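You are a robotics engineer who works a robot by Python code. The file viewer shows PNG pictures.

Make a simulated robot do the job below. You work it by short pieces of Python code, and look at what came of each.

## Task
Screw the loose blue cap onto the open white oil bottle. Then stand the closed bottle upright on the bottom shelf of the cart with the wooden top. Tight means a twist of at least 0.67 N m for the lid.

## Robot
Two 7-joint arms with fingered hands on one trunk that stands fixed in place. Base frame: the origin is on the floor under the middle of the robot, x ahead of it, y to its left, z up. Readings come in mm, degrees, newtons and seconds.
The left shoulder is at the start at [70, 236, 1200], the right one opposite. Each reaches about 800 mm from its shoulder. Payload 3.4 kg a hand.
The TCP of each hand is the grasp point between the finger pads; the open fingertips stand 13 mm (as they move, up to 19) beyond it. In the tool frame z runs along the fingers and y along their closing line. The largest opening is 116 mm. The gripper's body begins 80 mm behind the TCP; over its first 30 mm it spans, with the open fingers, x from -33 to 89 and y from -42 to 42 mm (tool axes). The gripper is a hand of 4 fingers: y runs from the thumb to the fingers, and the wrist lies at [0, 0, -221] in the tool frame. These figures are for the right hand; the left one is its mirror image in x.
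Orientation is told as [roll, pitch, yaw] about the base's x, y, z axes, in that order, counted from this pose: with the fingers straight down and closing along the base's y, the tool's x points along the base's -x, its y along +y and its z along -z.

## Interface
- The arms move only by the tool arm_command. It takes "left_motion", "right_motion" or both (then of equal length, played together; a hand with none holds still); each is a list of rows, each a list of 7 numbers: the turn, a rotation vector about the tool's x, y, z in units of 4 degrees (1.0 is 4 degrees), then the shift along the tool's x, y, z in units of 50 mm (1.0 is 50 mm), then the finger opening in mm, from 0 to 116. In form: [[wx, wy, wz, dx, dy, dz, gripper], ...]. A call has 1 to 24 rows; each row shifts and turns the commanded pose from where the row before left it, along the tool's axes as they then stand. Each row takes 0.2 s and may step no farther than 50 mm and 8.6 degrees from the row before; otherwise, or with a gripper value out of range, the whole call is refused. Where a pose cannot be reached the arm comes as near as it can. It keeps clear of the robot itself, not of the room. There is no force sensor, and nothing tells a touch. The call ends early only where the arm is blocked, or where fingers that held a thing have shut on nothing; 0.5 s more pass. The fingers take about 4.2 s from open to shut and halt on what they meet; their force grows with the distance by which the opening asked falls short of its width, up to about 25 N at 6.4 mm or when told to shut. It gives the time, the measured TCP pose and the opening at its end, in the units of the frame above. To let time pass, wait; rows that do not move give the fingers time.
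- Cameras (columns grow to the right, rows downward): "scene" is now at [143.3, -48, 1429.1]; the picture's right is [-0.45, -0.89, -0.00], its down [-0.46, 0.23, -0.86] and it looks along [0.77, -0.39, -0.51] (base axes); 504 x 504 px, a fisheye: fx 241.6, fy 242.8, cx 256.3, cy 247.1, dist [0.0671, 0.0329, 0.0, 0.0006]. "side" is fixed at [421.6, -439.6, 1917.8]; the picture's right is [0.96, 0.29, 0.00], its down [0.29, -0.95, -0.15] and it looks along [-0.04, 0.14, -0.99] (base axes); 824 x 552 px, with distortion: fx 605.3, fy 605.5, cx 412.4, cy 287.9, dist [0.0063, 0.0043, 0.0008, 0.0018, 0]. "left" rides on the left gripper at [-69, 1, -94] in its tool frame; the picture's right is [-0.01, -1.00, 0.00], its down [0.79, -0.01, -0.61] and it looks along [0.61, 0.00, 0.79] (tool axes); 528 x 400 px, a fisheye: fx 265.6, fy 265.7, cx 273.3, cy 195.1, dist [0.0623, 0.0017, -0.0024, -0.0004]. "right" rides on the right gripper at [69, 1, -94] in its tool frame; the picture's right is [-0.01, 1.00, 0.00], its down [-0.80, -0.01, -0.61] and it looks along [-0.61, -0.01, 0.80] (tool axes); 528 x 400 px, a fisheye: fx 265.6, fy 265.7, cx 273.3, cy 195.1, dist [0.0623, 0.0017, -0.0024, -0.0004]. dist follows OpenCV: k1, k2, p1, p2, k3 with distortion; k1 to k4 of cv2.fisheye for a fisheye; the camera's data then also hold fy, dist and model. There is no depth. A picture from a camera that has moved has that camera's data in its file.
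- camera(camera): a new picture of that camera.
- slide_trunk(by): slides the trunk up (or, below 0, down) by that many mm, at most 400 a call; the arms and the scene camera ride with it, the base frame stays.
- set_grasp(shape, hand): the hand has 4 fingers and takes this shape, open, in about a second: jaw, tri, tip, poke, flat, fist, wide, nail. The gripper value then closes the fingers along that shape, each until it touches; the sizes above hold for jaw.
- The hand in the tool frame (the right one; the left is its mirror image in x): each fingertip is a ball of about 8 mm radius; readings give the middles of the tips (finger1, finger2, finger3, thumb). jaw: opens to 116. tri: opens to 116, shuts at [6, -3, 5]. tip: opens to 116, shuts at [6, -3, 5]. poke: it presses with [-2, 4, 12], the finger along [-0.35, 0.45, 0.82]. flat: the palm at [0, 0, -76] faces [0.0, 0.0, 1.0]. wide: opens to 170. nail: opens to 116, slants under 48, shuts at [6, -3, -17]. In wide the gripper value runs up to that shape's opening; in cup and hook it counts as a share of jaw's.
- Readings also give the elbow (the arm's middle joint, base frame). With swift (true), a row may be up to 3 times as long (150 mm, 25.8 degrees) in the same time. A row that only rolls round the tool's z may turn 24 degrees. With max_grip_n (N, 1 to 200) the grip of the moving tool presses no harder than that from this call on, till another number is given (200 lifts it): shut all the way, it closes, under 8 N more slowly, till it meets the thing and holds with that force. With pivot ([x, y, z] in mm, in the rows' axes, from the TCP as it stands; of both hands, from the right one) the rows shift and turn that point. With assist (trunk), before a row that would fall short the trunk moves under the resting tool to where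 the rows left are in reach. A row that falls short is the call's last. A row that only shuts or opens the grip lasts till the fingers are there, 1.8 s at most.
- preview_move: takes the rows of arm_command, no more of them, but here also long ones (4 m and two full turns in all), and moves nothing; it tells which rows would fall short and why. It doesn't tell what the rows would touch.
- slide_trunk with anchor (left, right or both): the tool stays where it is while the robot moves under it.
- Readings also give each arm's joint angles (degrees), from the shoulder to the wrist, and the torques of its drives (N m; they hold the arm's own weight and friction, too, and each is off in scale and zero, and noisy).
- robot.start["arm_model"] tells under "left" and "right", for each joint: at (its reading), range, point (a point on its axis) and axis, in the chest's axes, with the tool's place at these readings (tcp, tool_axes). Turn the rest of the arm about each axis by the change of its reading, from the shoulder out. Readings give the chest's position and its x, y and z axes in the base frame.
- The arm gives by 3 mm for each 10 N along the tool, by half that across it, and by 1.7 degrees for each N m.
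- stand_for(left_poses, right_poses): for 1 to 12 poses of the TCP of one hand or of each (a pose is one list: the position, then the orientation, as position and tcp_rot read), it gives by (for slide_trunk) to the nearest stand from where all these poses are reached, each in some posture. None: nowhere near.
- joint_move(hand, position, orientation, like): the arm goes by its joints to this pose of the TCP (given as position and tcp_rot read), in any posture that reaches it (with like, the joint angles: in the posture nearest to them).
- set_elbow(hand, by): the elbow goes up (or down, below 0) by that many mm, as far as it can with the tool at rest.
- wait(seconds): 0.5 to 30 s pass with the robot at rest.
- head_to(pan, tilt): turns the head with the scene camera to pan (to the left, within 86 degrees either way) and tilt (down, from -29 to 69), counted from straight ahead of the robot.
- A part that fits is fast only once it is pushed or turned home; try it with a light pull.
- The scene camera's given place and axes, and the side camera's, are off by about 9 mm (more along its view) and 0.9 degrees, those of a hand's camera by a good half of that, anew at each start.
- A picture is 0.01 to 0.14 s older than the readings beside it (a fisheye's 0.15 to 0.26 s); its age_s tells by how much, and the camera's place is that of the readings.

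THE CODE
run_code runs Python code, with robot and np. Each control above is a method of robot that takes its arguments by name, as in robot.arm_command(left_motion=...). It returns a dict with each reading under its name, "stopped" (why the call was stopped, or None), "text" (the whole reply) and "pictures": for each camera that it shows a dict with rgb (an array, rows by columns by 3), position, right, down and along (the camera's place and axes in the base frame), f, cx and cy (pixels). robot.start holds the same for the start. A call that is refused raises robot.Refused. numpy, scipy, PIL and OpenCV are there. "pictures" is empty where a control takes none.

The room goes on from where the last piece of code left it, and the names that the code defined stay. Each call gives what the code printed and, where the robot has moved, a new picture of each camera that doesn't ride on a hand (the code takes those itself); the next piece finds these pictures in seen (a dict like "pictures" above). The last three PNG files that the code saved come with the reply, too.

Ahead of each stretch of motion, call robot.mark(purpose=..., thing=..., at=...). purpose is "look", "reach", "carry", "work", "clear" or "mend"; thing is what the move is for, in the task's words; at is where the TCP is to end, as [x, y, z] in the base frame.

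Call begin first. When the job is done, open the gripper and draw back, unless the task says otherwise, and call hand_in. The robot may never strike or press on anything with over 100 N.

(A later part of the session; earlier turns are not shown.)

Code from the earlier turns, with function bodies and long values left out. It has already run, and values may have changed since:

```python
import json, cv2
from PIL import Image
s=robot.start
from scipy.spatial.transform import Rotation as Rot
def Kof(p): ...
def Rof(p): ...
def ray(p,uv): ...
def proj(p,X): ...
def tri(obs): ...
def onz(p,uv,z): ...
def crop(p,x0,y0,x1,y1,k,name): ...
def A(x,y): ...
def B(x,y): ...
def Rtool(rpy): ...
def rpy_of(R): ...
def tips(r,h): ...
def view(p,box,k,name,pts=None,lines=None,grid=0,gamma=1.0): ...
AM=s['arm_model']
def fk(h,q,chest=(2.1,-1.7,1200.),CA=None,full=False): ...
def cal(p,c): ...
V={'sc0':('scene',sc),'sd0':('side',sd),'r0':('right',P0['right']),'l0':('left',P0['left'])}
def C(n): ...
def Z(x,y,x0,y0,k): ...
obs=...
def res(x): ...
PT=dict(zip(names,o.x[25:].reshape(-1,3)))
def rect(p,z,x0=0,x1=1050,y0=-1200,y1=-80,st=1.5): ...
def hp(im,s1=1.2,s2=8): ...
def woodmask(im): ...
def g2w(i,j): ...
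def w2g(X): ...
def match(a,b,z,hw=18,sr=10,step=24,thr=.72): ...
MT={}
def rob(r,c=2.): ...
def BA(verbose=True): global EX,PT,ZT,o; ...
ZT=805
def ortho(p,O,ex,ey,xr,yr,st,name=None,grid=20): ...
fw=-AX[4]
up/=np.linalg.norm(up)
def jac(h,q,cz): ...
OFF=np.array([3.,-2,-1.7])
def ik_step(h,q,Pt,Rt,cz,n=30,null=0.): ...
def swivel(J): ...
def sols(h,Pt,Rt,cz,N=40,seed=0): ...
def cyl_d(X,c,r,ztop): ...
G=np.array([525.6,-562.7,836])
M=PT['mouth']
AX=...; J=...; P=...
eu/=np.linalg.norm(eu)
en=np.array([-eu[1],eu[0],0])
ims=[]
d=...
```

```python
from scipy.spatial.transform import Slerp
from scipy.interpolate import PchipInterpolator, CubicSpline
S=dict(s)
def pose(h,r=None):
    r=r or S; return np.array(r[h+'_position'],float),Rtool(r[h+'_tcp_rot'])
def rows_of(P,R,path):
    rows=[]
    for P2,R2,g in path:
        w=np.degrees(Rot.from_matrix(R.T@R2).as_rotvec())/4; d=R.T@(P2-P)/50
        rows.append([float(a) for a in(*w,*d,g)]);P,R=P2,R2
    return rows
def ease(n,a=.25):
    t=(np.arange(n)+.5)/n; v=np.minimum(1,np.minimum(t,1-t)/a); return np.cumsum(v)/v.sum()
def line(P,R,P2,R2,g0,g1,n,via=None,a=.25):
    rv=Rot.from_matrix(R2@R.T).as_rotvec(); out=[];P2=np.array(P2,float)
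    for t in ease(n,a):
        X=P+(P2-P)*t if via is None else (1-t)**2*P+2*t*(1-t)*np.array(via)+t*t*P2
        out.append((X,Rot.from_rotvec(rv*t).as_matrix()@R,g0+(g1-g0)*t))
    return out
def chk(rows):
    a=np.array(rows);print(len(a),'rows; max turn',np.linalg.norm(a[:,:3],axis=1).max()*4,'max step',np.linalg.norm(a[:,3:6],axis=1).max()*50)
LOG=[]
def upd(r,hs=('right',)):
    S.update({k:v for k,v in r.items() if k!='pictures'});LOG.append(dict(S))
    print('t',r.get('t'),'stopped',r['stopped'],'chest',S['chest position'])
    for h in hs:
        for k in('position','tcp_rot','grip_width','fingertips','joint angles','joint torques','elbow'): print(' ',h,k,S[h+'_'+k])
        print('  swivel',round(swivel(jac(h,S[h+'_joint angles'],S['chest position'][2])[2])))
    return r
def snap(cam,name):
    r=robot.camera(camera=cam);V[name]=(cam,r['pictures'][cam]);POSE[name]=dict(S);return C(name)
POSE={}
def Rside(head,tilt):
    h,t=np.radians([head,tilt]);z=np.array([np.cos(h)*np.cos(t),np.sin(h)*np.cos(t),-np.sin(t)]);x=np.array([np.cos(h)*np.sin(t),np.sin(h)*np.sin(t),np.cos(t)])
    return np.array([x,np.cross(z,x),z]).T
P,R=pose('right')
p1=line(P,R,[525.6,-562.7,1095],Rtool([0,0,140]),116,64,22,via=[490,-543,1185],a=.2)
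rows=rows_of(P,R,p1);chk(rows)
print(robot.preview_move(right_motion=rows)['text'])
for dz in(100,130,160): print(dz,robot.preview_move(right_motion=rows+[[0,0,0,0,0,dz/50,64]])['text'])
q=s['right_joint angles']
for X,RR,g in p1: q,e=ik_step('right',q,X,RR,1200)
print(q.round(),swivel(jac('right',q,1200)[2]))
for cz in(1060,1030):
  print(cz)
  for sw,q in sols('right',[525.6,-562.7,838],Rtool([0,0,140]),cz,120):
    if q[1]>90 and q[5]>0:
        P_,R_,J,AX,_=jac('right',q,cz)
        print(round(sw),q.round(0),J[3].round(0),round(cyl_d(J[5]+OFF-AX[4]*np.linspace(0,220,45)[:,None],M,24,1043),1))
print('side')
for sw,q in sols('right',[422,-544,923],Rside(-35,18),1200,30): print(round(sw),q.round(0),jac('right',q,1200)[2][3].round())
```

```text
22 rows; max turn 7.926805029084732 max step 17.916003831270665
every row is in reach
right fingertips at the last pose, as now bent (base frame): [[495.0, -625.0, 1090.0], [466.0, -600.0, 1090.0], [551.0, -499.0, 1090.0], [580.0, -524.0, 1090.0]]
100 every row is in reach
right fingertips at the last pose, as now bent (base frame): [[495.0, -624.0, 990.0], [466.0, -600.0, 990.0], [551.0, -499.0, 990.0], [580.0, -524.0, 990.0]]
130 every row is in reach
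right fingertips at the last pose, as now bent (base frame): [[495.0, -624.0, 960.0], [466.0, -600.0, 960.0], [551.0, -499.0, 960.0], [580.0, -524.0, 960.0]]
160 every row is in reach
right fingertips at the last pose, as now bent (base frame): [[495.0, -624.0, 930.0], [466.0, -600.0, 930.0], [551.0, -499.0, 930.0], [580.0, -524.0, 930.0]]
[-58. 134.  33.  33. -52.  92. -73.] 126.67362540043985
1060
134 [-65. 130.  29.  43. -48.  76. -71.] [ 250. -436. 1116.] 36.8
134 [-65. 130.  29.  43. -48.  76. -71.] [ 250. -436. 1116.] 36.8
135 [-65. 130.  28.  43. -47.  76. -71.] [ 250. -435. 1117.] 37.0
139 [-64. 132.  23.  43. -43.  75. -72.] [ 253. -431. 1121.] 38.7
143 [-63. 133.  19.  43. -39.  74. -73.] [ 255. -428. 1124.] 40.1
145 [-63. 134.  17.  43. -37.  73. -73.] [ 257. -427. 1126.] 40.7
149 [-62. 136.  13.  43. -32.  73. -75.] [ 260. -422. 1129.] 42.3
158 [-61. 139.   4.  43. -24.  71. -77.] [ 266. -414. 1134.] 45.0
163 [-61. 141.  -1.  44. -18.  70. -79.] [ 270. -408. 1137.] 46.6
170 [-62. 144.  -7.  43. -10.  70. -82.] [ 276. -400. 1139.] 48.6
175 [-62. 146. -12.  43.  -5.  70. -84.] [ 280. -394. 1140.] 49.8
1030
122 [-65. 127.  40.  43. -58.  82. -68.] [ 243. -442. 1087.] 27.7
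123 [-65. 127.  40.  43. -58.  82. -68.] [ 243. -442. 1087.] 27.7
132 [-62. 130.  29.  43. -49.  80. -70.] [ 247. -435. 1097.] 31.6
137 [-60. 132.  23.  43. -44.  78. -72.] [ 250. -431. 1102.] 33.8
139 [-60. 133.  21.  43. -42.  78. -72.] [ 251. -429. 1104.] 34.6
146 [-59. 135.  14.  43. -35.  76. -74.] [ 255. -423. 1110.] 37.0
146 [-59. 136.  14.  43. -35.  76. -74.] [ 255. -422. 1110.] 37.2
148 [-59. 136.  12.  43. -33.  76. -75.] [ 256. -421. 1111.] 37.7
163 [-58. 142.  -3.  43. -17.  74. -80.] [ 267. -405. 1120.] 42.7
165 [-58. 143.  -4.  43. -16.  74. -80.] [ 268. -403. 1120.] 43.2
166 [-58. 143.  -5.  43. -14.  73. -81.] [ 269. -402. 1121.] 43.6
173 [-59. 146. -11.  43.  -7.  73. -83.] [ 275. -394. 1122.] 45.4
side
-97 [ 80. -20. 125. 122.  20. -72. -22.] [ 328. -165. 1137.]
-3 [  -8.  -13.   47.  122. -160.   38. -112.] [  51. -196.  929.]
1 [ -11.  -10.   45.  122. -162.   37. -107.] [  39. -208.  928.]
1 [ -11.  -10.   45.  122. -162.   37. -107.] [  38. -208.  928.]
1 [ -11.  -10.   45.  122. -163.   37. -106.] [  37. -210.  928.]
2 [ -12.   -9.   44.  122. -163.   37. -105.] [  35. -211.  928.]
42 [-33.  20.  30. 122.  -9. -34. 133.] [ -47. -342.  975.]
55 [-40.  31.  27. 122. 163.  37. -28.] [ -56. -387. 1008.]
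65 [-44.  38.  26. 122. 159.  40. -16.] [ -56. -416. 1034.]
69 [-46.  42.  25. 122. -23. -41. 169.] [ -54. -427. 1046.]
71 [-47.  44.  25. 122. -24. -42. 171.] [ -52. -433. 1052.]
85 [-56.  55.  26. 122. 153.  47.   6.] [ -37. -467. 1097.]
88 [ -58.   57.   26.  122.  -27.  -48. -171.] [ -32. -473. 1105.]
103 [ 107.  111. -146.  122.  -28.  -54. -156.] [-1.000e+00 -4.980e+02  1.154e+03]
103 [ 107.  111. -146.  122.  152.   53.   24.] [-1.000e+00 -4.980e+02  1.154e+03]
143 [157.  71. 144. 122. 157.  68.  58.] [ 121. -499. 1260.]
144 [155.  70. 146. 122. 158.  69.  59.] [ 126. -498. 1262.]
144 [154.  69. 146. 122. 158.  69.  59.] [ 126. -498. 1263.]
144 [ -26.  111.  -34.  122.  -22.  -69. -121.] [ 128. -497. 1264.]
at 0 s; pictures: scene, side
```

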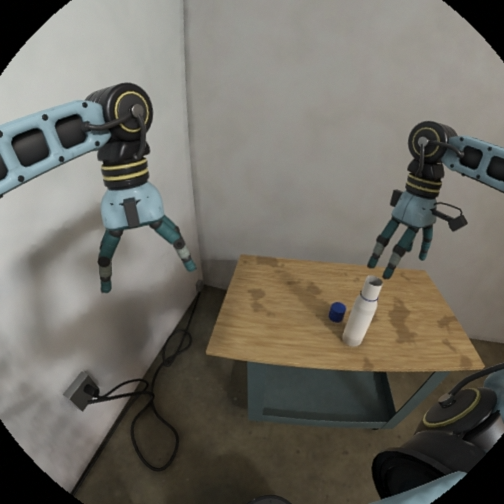

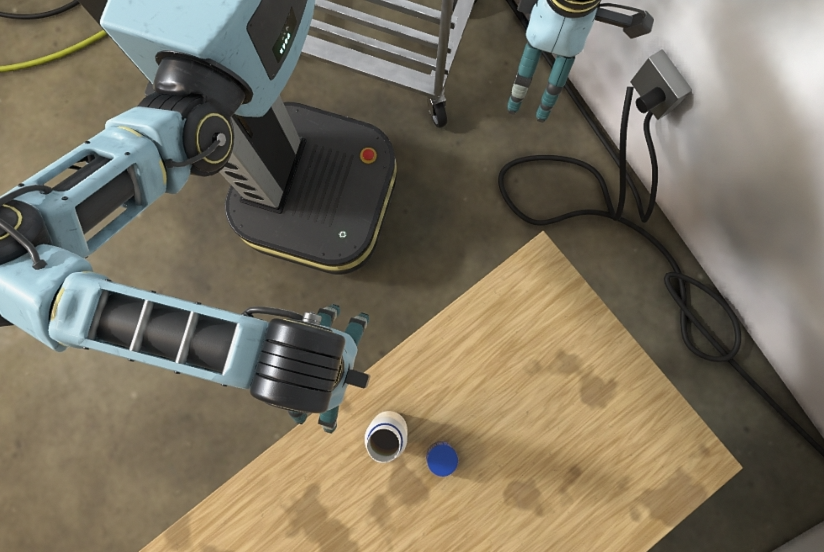

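```python
robot.mark(purpose="reach",thing="loose blue cap",at=[525.6,-562.7,838])
r=upd(robot.arm_command(right_motion=rows))
snap('right','r1');snap('scene','sc1');snap('side','sd1')
def circ(c,r,z,n=48): a=np.linspace(0,2*np.pi,n+1);return np.c_[c[0]+r*np.cos(a),c[1]+r*np.sin(a),np.full(n+1,z)]
view(C('r1'),(0,0,528,400),3,'a.png',tips(S,'right'),[circ(PT['mouth'],24,PT['mouth'][2]),circ(PT['cap'],26.5,PT['cap'][2])],grid=20)
```

```text
t 5.2 stopped None chest [3.8, -2.8, 1200.9]
  right position [525.3, -564.9, 1094.6]
  right tcp_rot [-0.1, 0.0, 139.8]
  right grip_width 63.8
  right fingertips [[18.6, 39.5, 5.9], [-19.0, 39.6, 4.7], [-19.0, -39.9, 5.3], [19.4, -39.9, 5.3]]
  right joint angles [-57.2, 134.5, 31.3, 33.0, -50.0, 91.9, -73.4]
  right joint torques [9.0, 5.84, 3.02, -4.18, 0.12, -0.07, -0.02]
  right elbow [254.8, -421.8, 1289.1]
  swivel 128
at 5 s; pictures: scene, side, a.png
```

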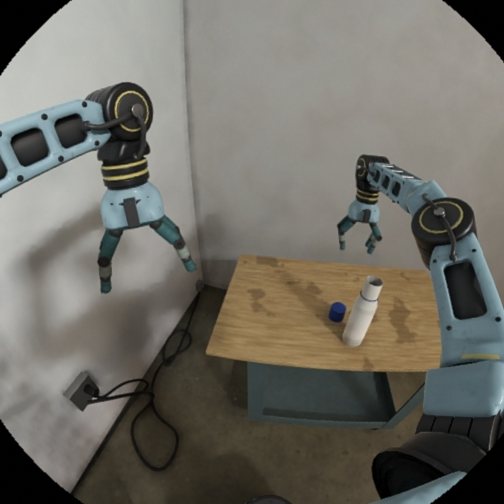

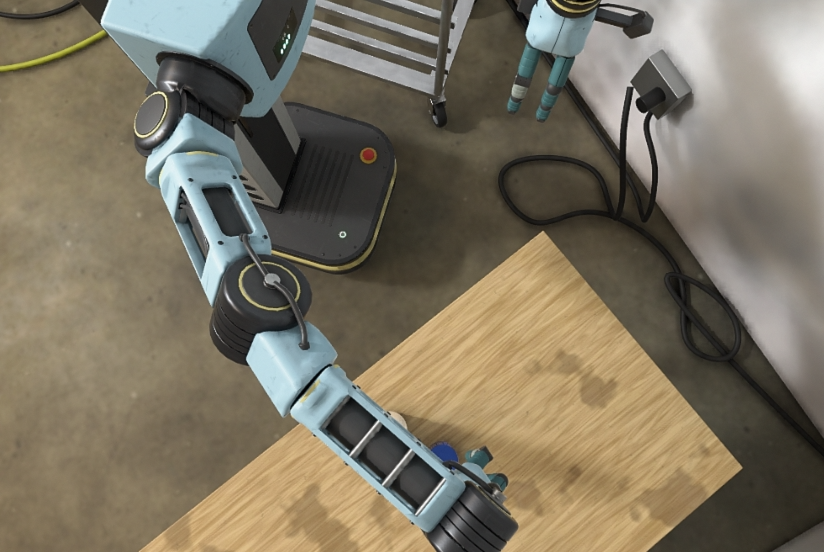

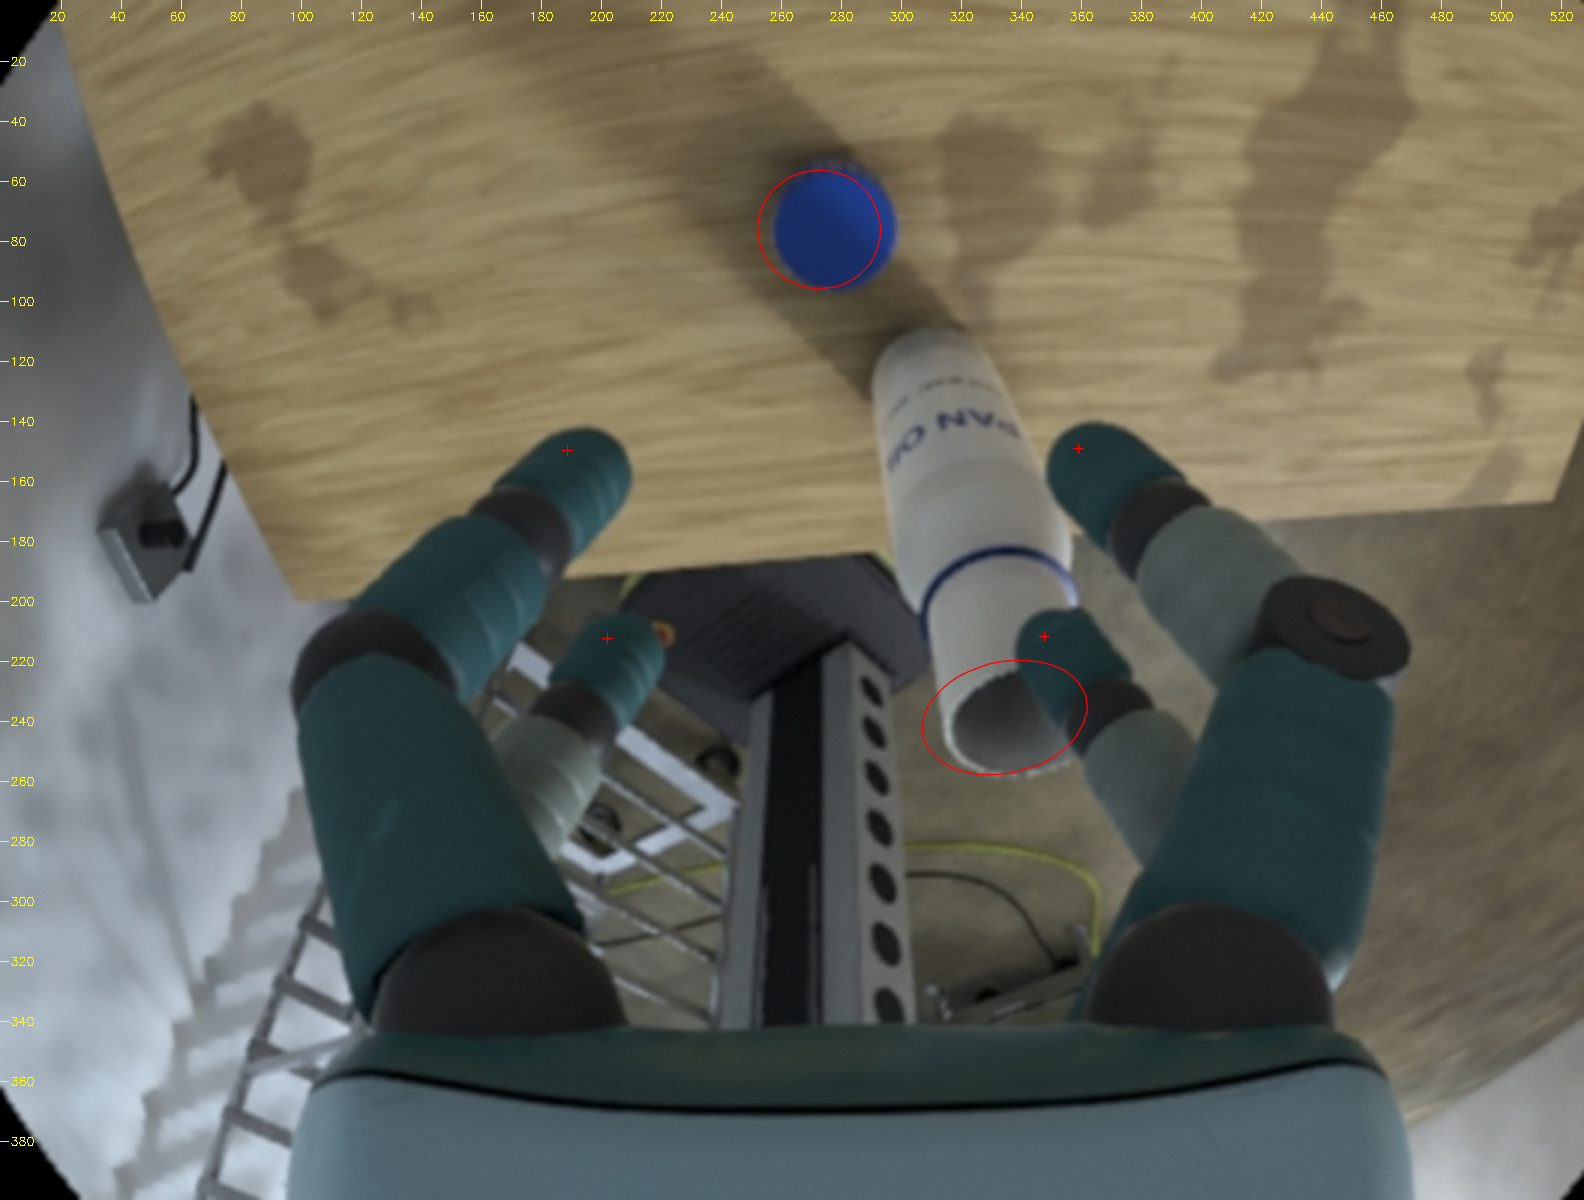

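```python
from scipy.ndimage import map_coordinates, gaussian_filter1d
obs['c1'].append(('r1',Z(297,602,0,0,3)));obs['c4'].append(('r1',Z(1554,500,0,0,3)))
for a,b in[('sd0','r1'),('r0','r1'),('l0','r1')]:
    MT[a,b]=match(a,b,ZT);print(a,b,len(MT[a,b]))
obs['cap'].append(('r1',Z(835.5,231,0,0,3)))
BA()
ims=[]
for v in('r0','r1','sd0'):
    c=proj(C(v),np.r_[PT['mouth'][:2],1010]).astype(int)
    ims.append(view(C(v),(c[0]-45,c[1]-50,c[0]+45,c[1]+55),6,None,None,[circ(PT['mouth'],24,PT['mouth'][2]),circ(PT['mouth'],26,PT['mouth'][2]-53)],grid=10))
Image.fromarray(np.hstack(ims)).save('a.png')
```

```text
sd0 r1 37
r0 r1 40
l0 r1 4
scene [-0.97  1.44  3.72 -0.31  0.54 -0.95] +- [2.07 2.09 2.01 0.12 0.15 0.1 ]
side [ 6.24  0.1   2.17 -0.66  0.3   0.29] +- [2.44 2.58 2.59 0.13 0.13 0.15]
left [ 0.67  1.24 -1.82 -0.35  0.38 -0.13] +- [1.7  2.01 1.92 0.13 0.12 0.15]
right [-1.39 -0.79 -9.41  0.03 -0.34  0.13] +- [0.66 1.28 1.46 0.05 0.1  0.12]
ZT 799.3895588811083 2.1277148059239432 cost 60.88868222839738 521 [] []
mouth [ 421.  -546.9 1044. ] [[-0.2, -0.2], [-0.1, 0.1], [0.1, -0.1]]
cap [ 523.7 -566.2  847.1] [[0.2, -0.0], [-0.2, 0.0], [-0.2, -0.1]]
c1 [ 592.8 -113.4  799.3] [[-0.4, -0.7], [-0.2, 0.0], [0.2, 0.1]]
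c2 [1042.7 -427.3  799.4] [[-0.3, -0.2], [-0.1, 0.2], [0.2, -0.2]]
c3 [  513.9 -1189.4   799.4] [[-0.1, 0.1], [-0.1, 0.0]]
c4 [  60.9 -875.7  799.3] [[0.2, -0.3], [0.2, 0.3], [-0.3, -0.0]]
estop [134.8 118.1 244.3] [[-0.1, -0.2], [0.2, -0.2]]
led [ 136.  -125.8  249.5] [[0.0, 0.1], [-0.1, 0.1]]
f1 [ 3.302e+02 -4.071e+02  1.000e-01] [[-0.2, 0.0], [-0.1, 0.1]]
legL [ 567.2 -240.   130. ] [[-0.1, 0.0], [0.1, -0.0]]
lipL [ 527.2 -296.1  250.1] [[0.1, -1.6], [-0.5, -0.0], [-0.1, -0.8]]
at 5 s; pictures: a.png
```

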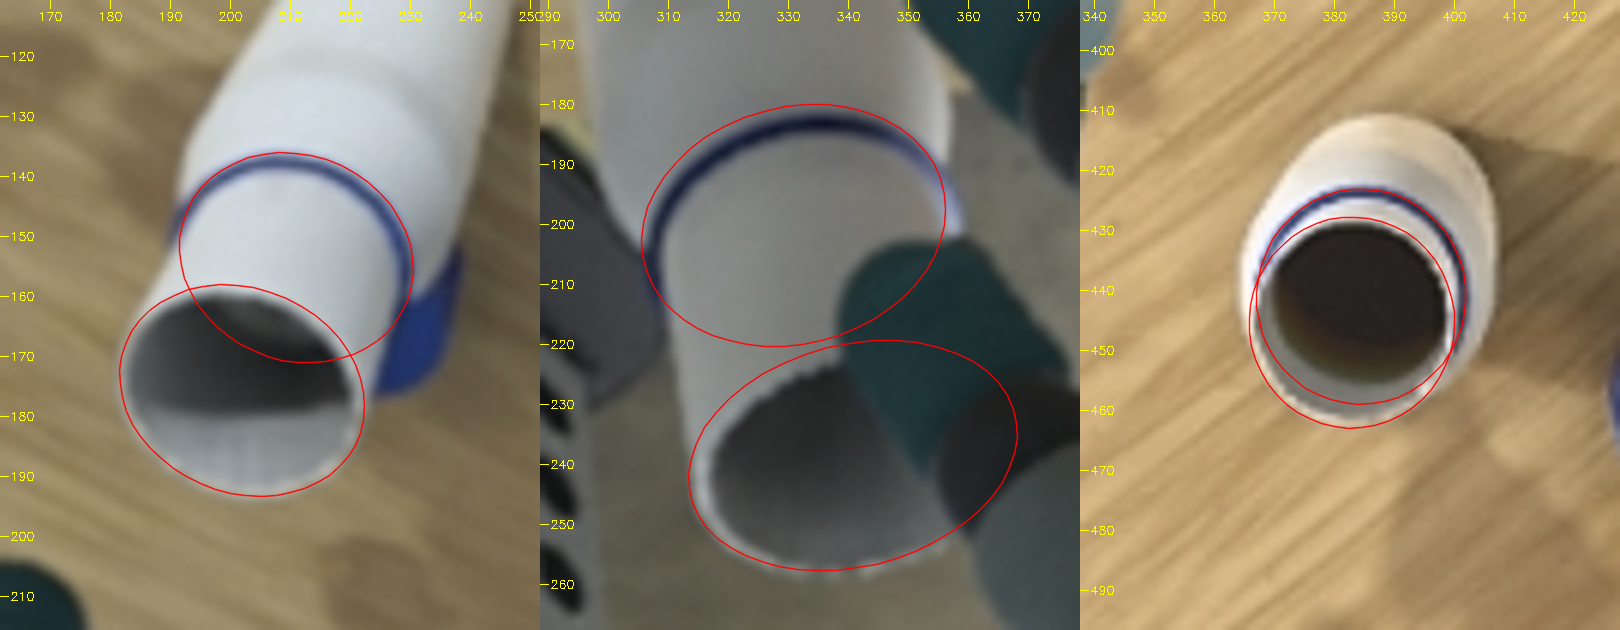

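```python
def samp(img,uv): return map_coordinates(img,[uv[...,1],uv[...,0]],order=1,mode='nearest')
def chans(p):
    f=p['rgb'].astype(float);return {'blue':(f[...,2]-f[...,0]),'bn':(f[...,2]-f[...,0])/(f[...,2]+f[...,0]+10)*100,'R':f[...,0],'G':f[...,1],'B':f[...,2],'Y':f@[.3,.59,.11]}
def find(p,X,ch,kind,w=4,thr=2):
    uv=proj(p,X);t=np.gradient(uv,axis=0);t/=np.linalg.norm(t,axis=1)[:,None];n=np.c_[t[:,1],-t[:,0]]
    ss=np.arange(-w,w+.01,.1);pr=samp(chans(p)[ch],uv[:,None]+ss[None,:,None]*n[:,None])
    f={'min':lambda:-gaussian_filter1d(pr,6,axis=1),'max':lambda:gaussian_filter1d(pr,6,axis=1),'edge':lambda:abs(gaussian_filter1d(pr,6,axis=1,order=1))*10}[kind]()
    k=f.argmax(1);ok=(k>3)&(k<len(ss)-4)&(np.ptp(f,axis=1)>thr)
    return (uv+ss[k][:,None]*n)[ok]
def arc(p,c,r,z,a0,a1,n=20):
    b=np.arctan2(*(p['position'][:2]-np.array(c[:2]))[::-1]);a=b+np.radians(np.linspace(a0,a1,n))
    return np.c_[c[0]+r*np.cos(a),c[1]+r*np.sin(a),np.full(n,z)]
def sil(p,c,r,z0,z1,sg,n=8):
    d=p['position'][:2]-np.array(c[:2]);a=np.arctan2(d[1],d[0])+sg*np.arccos(r/np.linalg.norm(d))
    return np.c_[np.full(n,c[0]+r*np.cos(a)),np.full(n,c[1]+r*np.sin(a)),np.linspace(z0,z1,n)]
def r_circ(p,uv,c,r,z):
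    f=lambda u:np.linalg.norm(onz(p,u,z)[:,:2]-c,axis=1)-r
    e=f(uv);return e/np.hypot(f(uv+[.1,0])-e,f(uv+[0,.1])-e)*.1
def r_sil(p,uv,c,r):
    def f(u):
        d=ray(p,u)[:,:2];d=d/np.linalg.norm(d,axis=1)[:,None];e=c-p['position'][:2];return abs(d[:,0]*e[1]-d[:,1]*e[0])-r
    e=f(uv);return e/np.hypot(f(uv+[.1,0])-e,f(uv+[0,.1])-e)*.1
Bc=np.array([420.3,-547.]);Cc=np.array([523.7,-566.2]);ED=[]
for v,a0,a1 in[('r0',-75,75),('r1',-70,70),('sd0',-60,60),('sc0',-50,50)]: ED.append((v,'ring',find(C(v),arc(C(v),Bc,25.3,992,a0,a1,14),'Y','min',3)))
for v,a0,a1 in[('r0',-80,80),('r1',10,90),('sd0',-90,90)]: ED.append((v,'mouth',find(C(v),arc(C(v),Bc,22,1044,a0,a1,12),'Y','edge',2)))
for v,z0,z1,sg in[('r0',830,900,1),('r0',830,900,-1),('r1',860,900,1),('r1',830,890,-1),('l0',830,880,1),('l0',830,880,-1),('sc0',830,940,1),('sc0',830,940,-1)]:
    ED.append((v,'body',find(C(v),sil(C(v),Bc,34,z0,z1,sg,6),'B','edge',3)))
for v,a0,a1 in[('r1',100,260),('sd0',100,260),('sc0',110,250)]: ED.append((v,'cap',find(C(v),arc(C(v),Cc,26.5,847,a0,a1,16),'Y','edge',2.5)))
for v in('l0',): ED.append((v,'capb',find(C(v),arc(C(v),Cc,26.5,799,-80,80,10),'Y','edge',2.5)))
print([(v,k,len(u)) for v,k,u in ED])
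EX=np.array([420.3,-547,992,25.3,1044,22,34,523.7,-566.2,847,26.5])
def EXTRA(P,e,zt):
    r=[]
    for v,k,uv in ED:
        if len(uv)<2: continue
        p=P[v]
        if k=='ring': x=r_circ(p,uv,e[:2],e[3],e[2])
        if k=='mouth': x=r_circ(p,uv,e[:2],e[5],e[4])
        if k=='body': x=r_sil(p,uv,e[:2],e[6])
        if k=='cap': x=r_circ(p,uv,e[7:9],e[10],e[9])
        if k=='capb': x=r_circ(p,uv,e[7:9],e[10],zt)
        r+=list(rob(x/.5))
    return r
BA(False)
def arm_clear(q,cz,Pt,c=None,ztop=1044):
    c=EX[:2] if c is None else c
    P_,R_,J,AX,_=jac('right',q,cz);W=J[5]+(Pt-P_)
    F=np.array([-AX[4],AX[5],np.cross(-AX[4],AX[5])]).T
    X=np.vstack([circ(c,24,z) for z in(ztop,ztop-10,ztop-20,ztop-30)]);L=(X-W)@F
    return round(np.hypot(np.maximum(abs(L[:,1])-28,0),np.maximum(abs(L[:,2])-26,0)).min(),1),round(np.hypot(L[:,1],L[:,2]).min(),1)
def swing(h,q,Pt,Rt,cz,target):
    q=np.array(q,float)
    for _ in range(400):
        P_,R_,J,AX,Jm=jac(h,q,cz);n=np.linalg.svd(Jm)[2][-1];s0=swivel(J);ds=(swivel(jac(h,q+n*.1,cz)[2])-s0+180)%360-180
        e=(target-s0+180)%360-180
        if abs(e)<.7: break
        q,_=ik_step(h,q+n*np.sign(ds*e)*1.,Pt,Rt,cz)
    return q
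Rc=Rtool([0,0,140])
for zz in(1000,980,965,950):
    q=S['right_joint angles']
    for z in np.linspace(1094,zz,10): q,e=ik_step('right',q,np.r_[EX[7:9],z],Rc,1200)
    dz=zz-840;Pt=np.r_[EX[7:9],840]
    print(zz,q.round(),round(swivel(jac('right',q,1200)[2])),arm_clear(q,1200-dz,Pt),jac('right',q,1200)[2][3].round())
    for sw in(150,165,175):
        q2=swing('right',q,Pt,Rc,1200-dz,sw);print('    ',q2.round(),round(swivel(jac('right',q2,1200)[2])),arm_clear(q2,1200-dz,Pt),jac('right',q2,1200)[2][3].round())
```

```text
[('r0', 'ring', 14), ('r1', 'ring', 14), ('sd0', 'ring', 14), ('sc0', 'ring', 14), ('r0', 'mouth', 12), ('r1', 'mouth', 12), ('sd0', 'mouth', 12), ('r0', 'body', 6), ('r0', 'body', 6), ('r1', 'body', 6), ('r1', 'body', 6), ('l0', 'body', 6), ('l0', 'body', 6), ('sc0', 'body', 6), ('sc0', 'body', 6), ('r1', 'cap', 16), ('sd0', 'cap', 16), ('sc0', 'cap', 16), ('l0', 'capb', 10)]
scene [-0.68  1.05  3.61 -0.32  0.55 -0.9 ] +- [1.69 1.87 1.8  0.09 0.14 0.09]
side [ 2.82  3.37  1.63 -0.5   0.47  0.3 ] +- [1.14 1.24 2.33 0.06 0.06 0.14]
left [ 0.77  1.71 -2.4  -0.33  0.34 -0.12] +- [1.6  1.87 1.86 0.12 0.12 0.14]
right [-1.43 -0.65 -9.42  0.03 -0.36  0.19] +- [0.53 1.19 1.41 0.04 0.09 0.12]
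ZT 799.5854512188124 2.0266285472556973 cost 84.84007175245421 719 [ 420.39 -547.18  994.92   25.07 1044.77   21.86   33.32  524.   -566.28
  847.11   26.3 ] [0.26 0.21 1.86 0.23 1.83 0.18 0.16 0.34 0.34 2.12 0.21]
1000 [-63. 130.  31.  43. -50.  79. -71.] 131 (np.float64(6.0), np.float64(33.2)) [ 246. -437. 1262.]
     [-60. 136.  11.  43. -32.  75. -76.] 150 (np.float64(10.9), np.float64(40.1)) [ 257. -421. 1278.]
     [-59. 142.  -3.  43. -16.  73. -80.] 164 (np.float64(13.0), np.float64(44.7)) [ 268. -406. 1286.]
     [-60. 146. -12.  43.  -6.  72. -84.] 175 (np.float64(13.9), np.float64(47.5)) [ 276. -395. 1288.]
980 [-65. 130.  29.  43. -48.  76. -71.] 134 (np.float64(9.7), np.float64(37.2)) [ 249. -436. 1256.]
     [-62. 136.  12.  43. -32.  73. -76.] 150 (np.float64(13.6), np.float64(43.0)) [ 259. -422. 1269.]
     [-61. 141.  -2.  43. -16.  71. -80.] 165 (np.float64(15.5), np.float64(47.4)) [ 270. -408. 1277.]
     [-62. 145. -11.  43.  -6.  70. -84.] 175 (np.float64(16.3), np.float64(50.0)) [ 278. -397. 1280.]
965 [-65. 133.  20.  43. -39.  73. -73.] 143 (np.float64(14.0), np.float64(42.5)) [ 256. -430. 1257.]
     [-64. 135.  13.  43. -32.  71. -75.] 150 (np.float64(15.3), np.float64(44.7)) [ 261. -424. 1262.]
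     [-63. 141.  -1.  43. -16.  69. -80.] 165 (np.float64(17.2), np.float64(49.2)) [ 272. -408. 1270.]
     [-64. 145. -10.  43.  -6.  69. -84.] 175 (np.float64(18.0), np.float64(51.7)) [ 280. -398. 1272.]
950 [-65. 140.   0.  43. -17.  68. -80.] 164 (np.float64(19.0), np.float64(50.9)) [ 273. -410. 1263.]
     [-65. 140.   0.  43. -17.  68. -80.] 164 (np.float64(19.0), np.float64(50.9)) [ 273. -410. 1263.]
     [-65. 140.   0.  43. -17.  68. -80.] 164 (np.float64(19.0), np.float64(50.9)) [ 273. -410. 1263.]
     [-65. 140.  -0.  43. -17.  68. -80.] 164 (np.float64(19.0), np.float64(50.9)) [ 273. -410. 1263.]
at 5 s; pictures: none, as the robot has not moved
```

```python
P,R=pose('right')
rows=rows_of(P,R,line(P,R,[524,-566.3,955],Rc,64,64,9));chk(rows)
pv=robot.preview_move(right_motion=rows);print(pv['text'])
if 'every row' in pv['text']:
    r=upd(robot.arm_command(right_motion=rows))
    snap('right','r2')
    P,R=pose('right');dz=P[2]-838
    print(arm_clear(S['right_joint angles'],1200-dz,P-[0,0,dz]))
    view(C('r2'),(0,0,528,400),3,'a.png',tips(S,'right'),[circ(EX[:2],EX[3],EX[2]),circ(EX[7:9],EX[10],EX[9]),sil(C('r2'),EX[:2],EX[6],800,950,1),sil(C('r2'),EX[:2],EX[6],800,950,-1),circ(EX[:2],EX[6],ZT)],grid=20)
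```

```text
9 rows; max turn 0.032991163531247515 max step 20.59865003417254
every row is in reach
right fingertips at the last pose, as now bent (base frame): [[511.0, -606.0, 951.0], [481.0, -582.0, 951.0], [533.0, -521.0, 951.0], [562.0, -545.0, 951.0]]
t 8.2 stopped None chest [4.7, -3.3, 1200.7]
  right position [523.2, -564.0, 956.1]
  right tcp_rot [0.0, 0.0, 139.8]
  right grip_width 63.8
  right fingertips [[18.6, 39.5, 5.9], [-19.0, 39.6, 4.7], [-19.0, -39.9, 5.3], [19.4, -39.9, 5.3]]
  right joint angles [-64.2, 134.2, 14.8, 44.8, -34.4, 69.8, -73.9]
  right joint torques [9.86, 4.09, 2.29, -4.73, 0.04, -0.03, -0.01]
  right elbow [257.8, -427.0, 1266.7]
  swivel 148
(np.float64(14.5), np.float64(43.8))
at 8 s; pictures: scene, side, a.png
```

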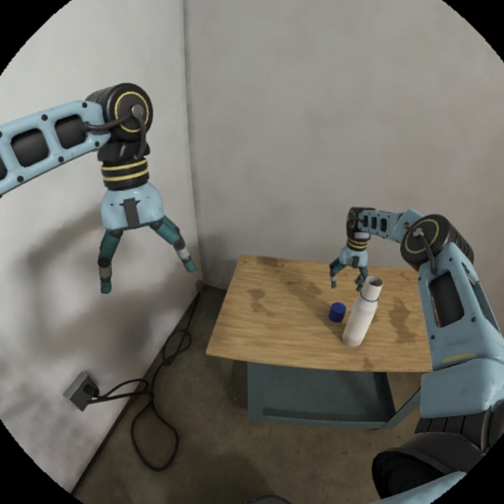

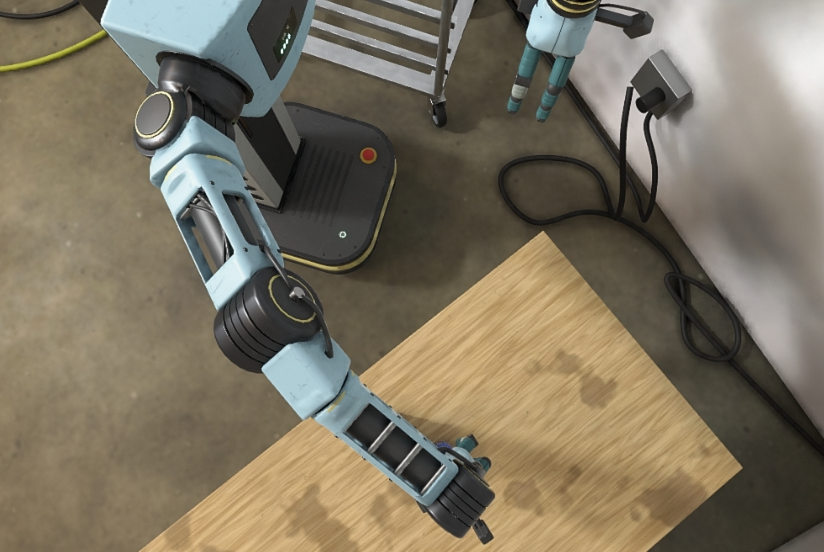

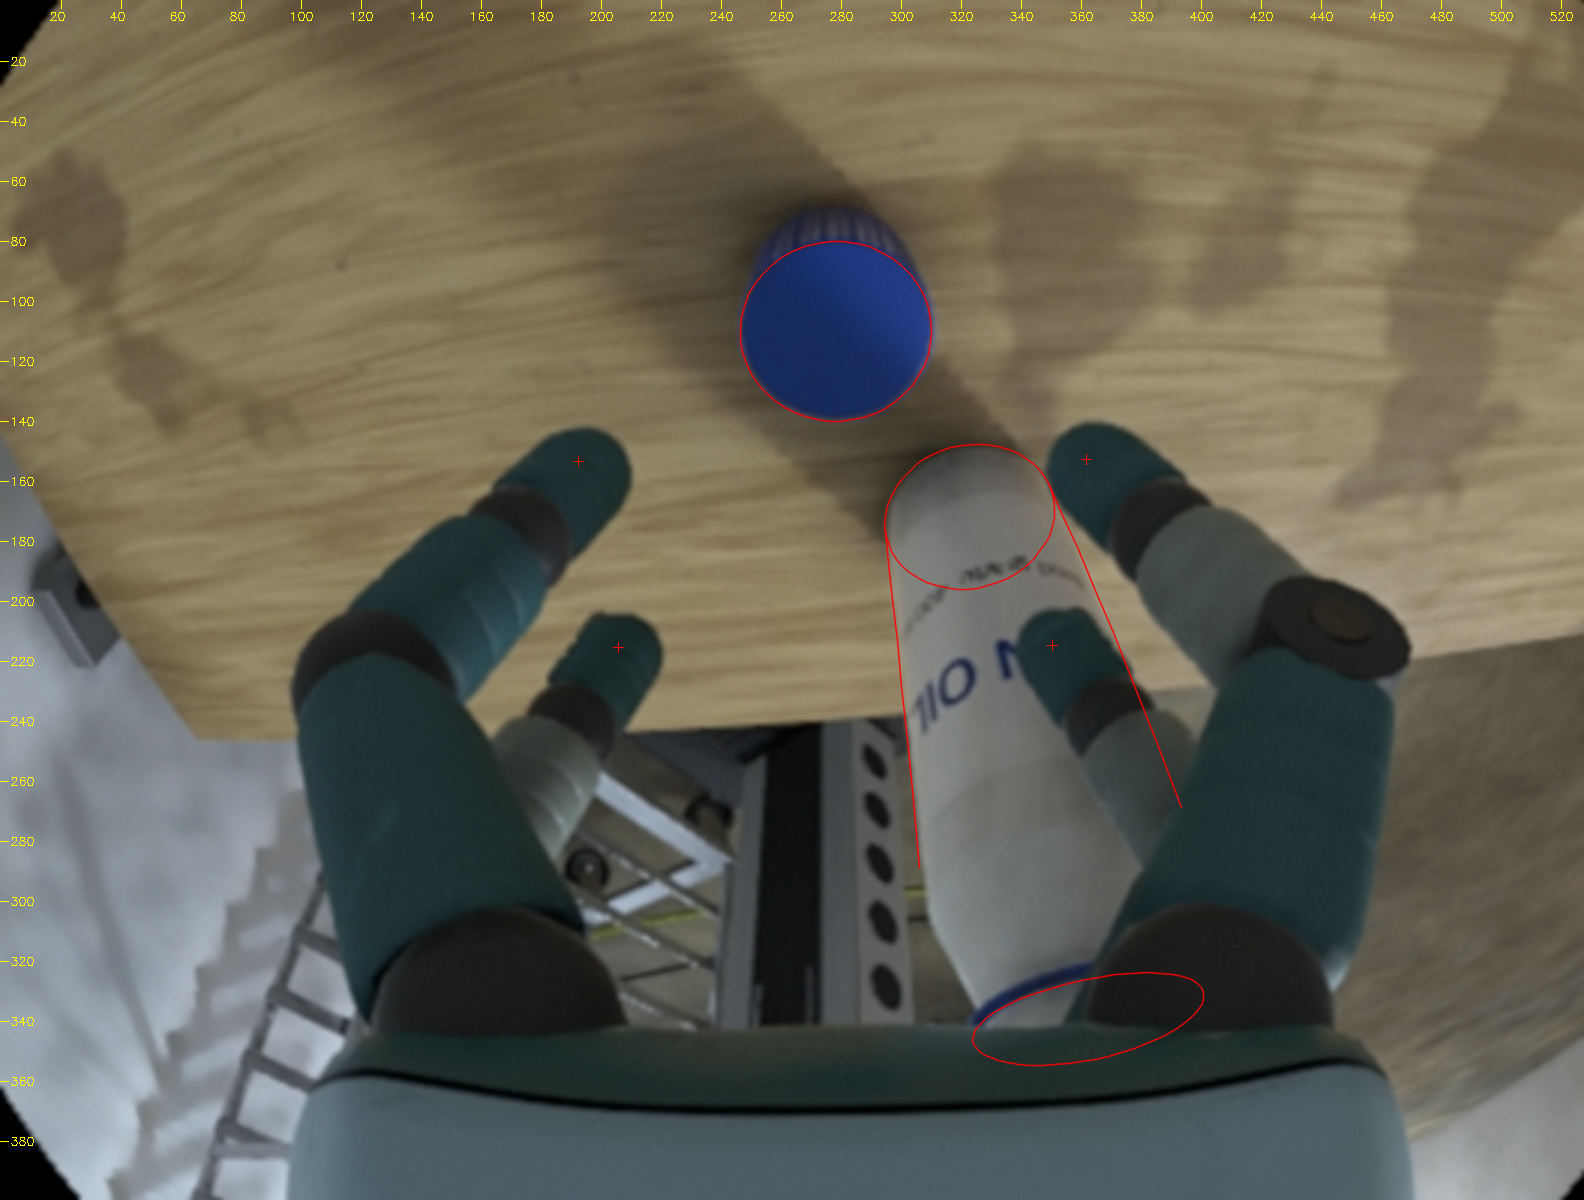

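```python
obs['c1'].append(('r2',Z(197,738,0,0,3)))
for a,b in[('sd0','r2'),('r0','r2'),('r1','r2')]:
    MT[a,b]=match(a,b,ZT,step=20);print(a,b,len(MT[a,b]))
v='r2';Bc=EX[:2];Cc=EX[7:9]
ED.append((v,'cap',find(C(v),arc(C(v),Cc,26.3,847,100,260,16),'Y','edge',2.5)))
X=arc(C(v),Bc,25.1,992,10,70,8);print(proj(C(v),X).round())
ED.append((v,'ring',find(C(v),X,'Y','min',5)))
ED.append((v,'body',find(C(v),sil(C(v),Bc,33.3,840,885,1,6),'B','edge',3)))
print(ED[-1],ED[-2])
BA(False)
P,R=pose('right');dz=P[2]-(EX[9]-8)
print(arm_clear(S['right_joint angles'],1200-dz,P-[0,0,dz],ztop=EX[4]))
Pv={v:C(v) for v in V}
for v,k,uv in ED:
    ED0=ED;ED=[(v,k,uv)];x=np.array(EXTRA(Pv,EX,ZT))*.5;ED=ED0;print(v,k,x.mean().round(2),x.std().round(2))
```

```text
sd0 r2 39
r0 r2 37
r1 r2 44
[[351. 324.]
 [345. 326.]
 [340. 328.]
 [335. 330.]
 [331. 332.]
 [328. 335.]
 [325. 337.]
 [324. 339.]]
('r2', 'body', array([[296.93185589, 197.57342734],
       [297.91107742, 202.97753234],
       [298.41833887, 208.72532953],
       [299.15079996, 214.76191756],
       [299.51274542, 221.16960865],
       [300.49988215, 227.8667505 ]])) ('r2', 'ring', array([[351.93653689, 325.55536358],
       [346.03129127, 327.51872112],
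       [340.69372767, 329.668518  ],
       [335.98727677, 331.85979545],
       [332.07521173, 334.11000651],
       [329.05452639, 336.33087918],
       [326.90486657, 338.34867695],
       [325.19055227, 340.16881681]]))
scene [-1.64  1.2   0.25 -0.4   0.47 -0.91] +- [1.62 1.77 1.36 0.08 0.14 0.09]
side [ 2.24  2.92 -3.49 -0.46  0.49  0.25] +- [1.04 1.11 1.8  0.06 0.06 0.14]
left [-2.03  0.66 -2.39 -0.42  0.34 -0.18] +- [1.32 1.87 1.86 0.12 0.12 0.14]
right [-1.62 -1.06 -9.56  0.14 -0.3   0.16] +- [0.51 1.07 1.36 0.02 0.09 0.12]
ZT 795.4420427919821 1.7444882910191242 cost 207.14842102455017 991 [ 420.09 -547.44  992.66   24.92 1043.54   21.95   33.43  524.45 -566.65
  843.63   26.53] [0.22 0.14 1.72 0.16 1.75 0.17 0.12 0.29 0.26 1.83 0.18]
(np.float64(12.7), np.float64(42.2))
r0 ring -0.02 0.16
r1 ring -0.1 0.11
sd0 ring 0.09 0.16
sc0 ring 0.02 0.09
r0 mouth 0.03 0.1
r1 mouth -0.03 0.17
sd0 mouth -0.01 0.19
r0 body 0.01 0.05
r0 body -0.09 0.1
r1 body 0.01 0.18
r1 body 0.11 0.7
l0 body -0.0 0.16
l0 body 0.11 0.78
sc0 body 0.08 0.05
sc0 body 0.02 0.22
r1 cap 0.05 0.24
sd0 cap 0.11 0.18
sc0 cap -0.01 0.14
l0 capb 0.14 0.12
r2 cap -0.11 0.27
r2 ring 0.08 0.12
r2 body -0.17 0.15
at 8 s; pictures: none, as the robot has not moved
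```

```python
r=upd(robot.slide_trunk(by=-106))
snap('right','r3');snap('scene','sc3');snap('side','sd3')
view(C('r3'),(0,0,528,400),3,'a.png',tips(S,'right'),[circ(EX[7:9],EX[10],EX[9]),circ(EX[7:9],EX[10],ZT),sil(C('r3'),EX[:2],EX[6],800,950,1),circ(EX[:2],EX[6],ZT)],grid=20)
view(C('sc3'),(290,180,440,340),6,'b.png',None,[circ(EX[:2],EX[3],EX[2])],grid=20)
```

```text
t 9.9 stopped None chest [3.3, -2.4, 1092.8]
  right position [523.0, -563.0, 849.3]
  right tcp_rot [-0.1, -0.1, 139.8]
  right grip_width 63.8
  right fingertips [[18.6, 39.5, 5.9], [-19.0, 39.6, 4.7], [-19.0, -39.9, 5.3], [19.4, -39.9, 5.3]]
  right joint angles [-63.9, 134.5, 14.0, 44.7, -33.6, 70.0, -74.2]
  right joint torques [9.45, 4.87, 2.54, -5.47, 0.05, -0.02, -0.07]
  right elbow [257.3, -427.3, 1154.2]
  swivel 149
at 10 s; pictures: scene, side, a.png, b.png
```

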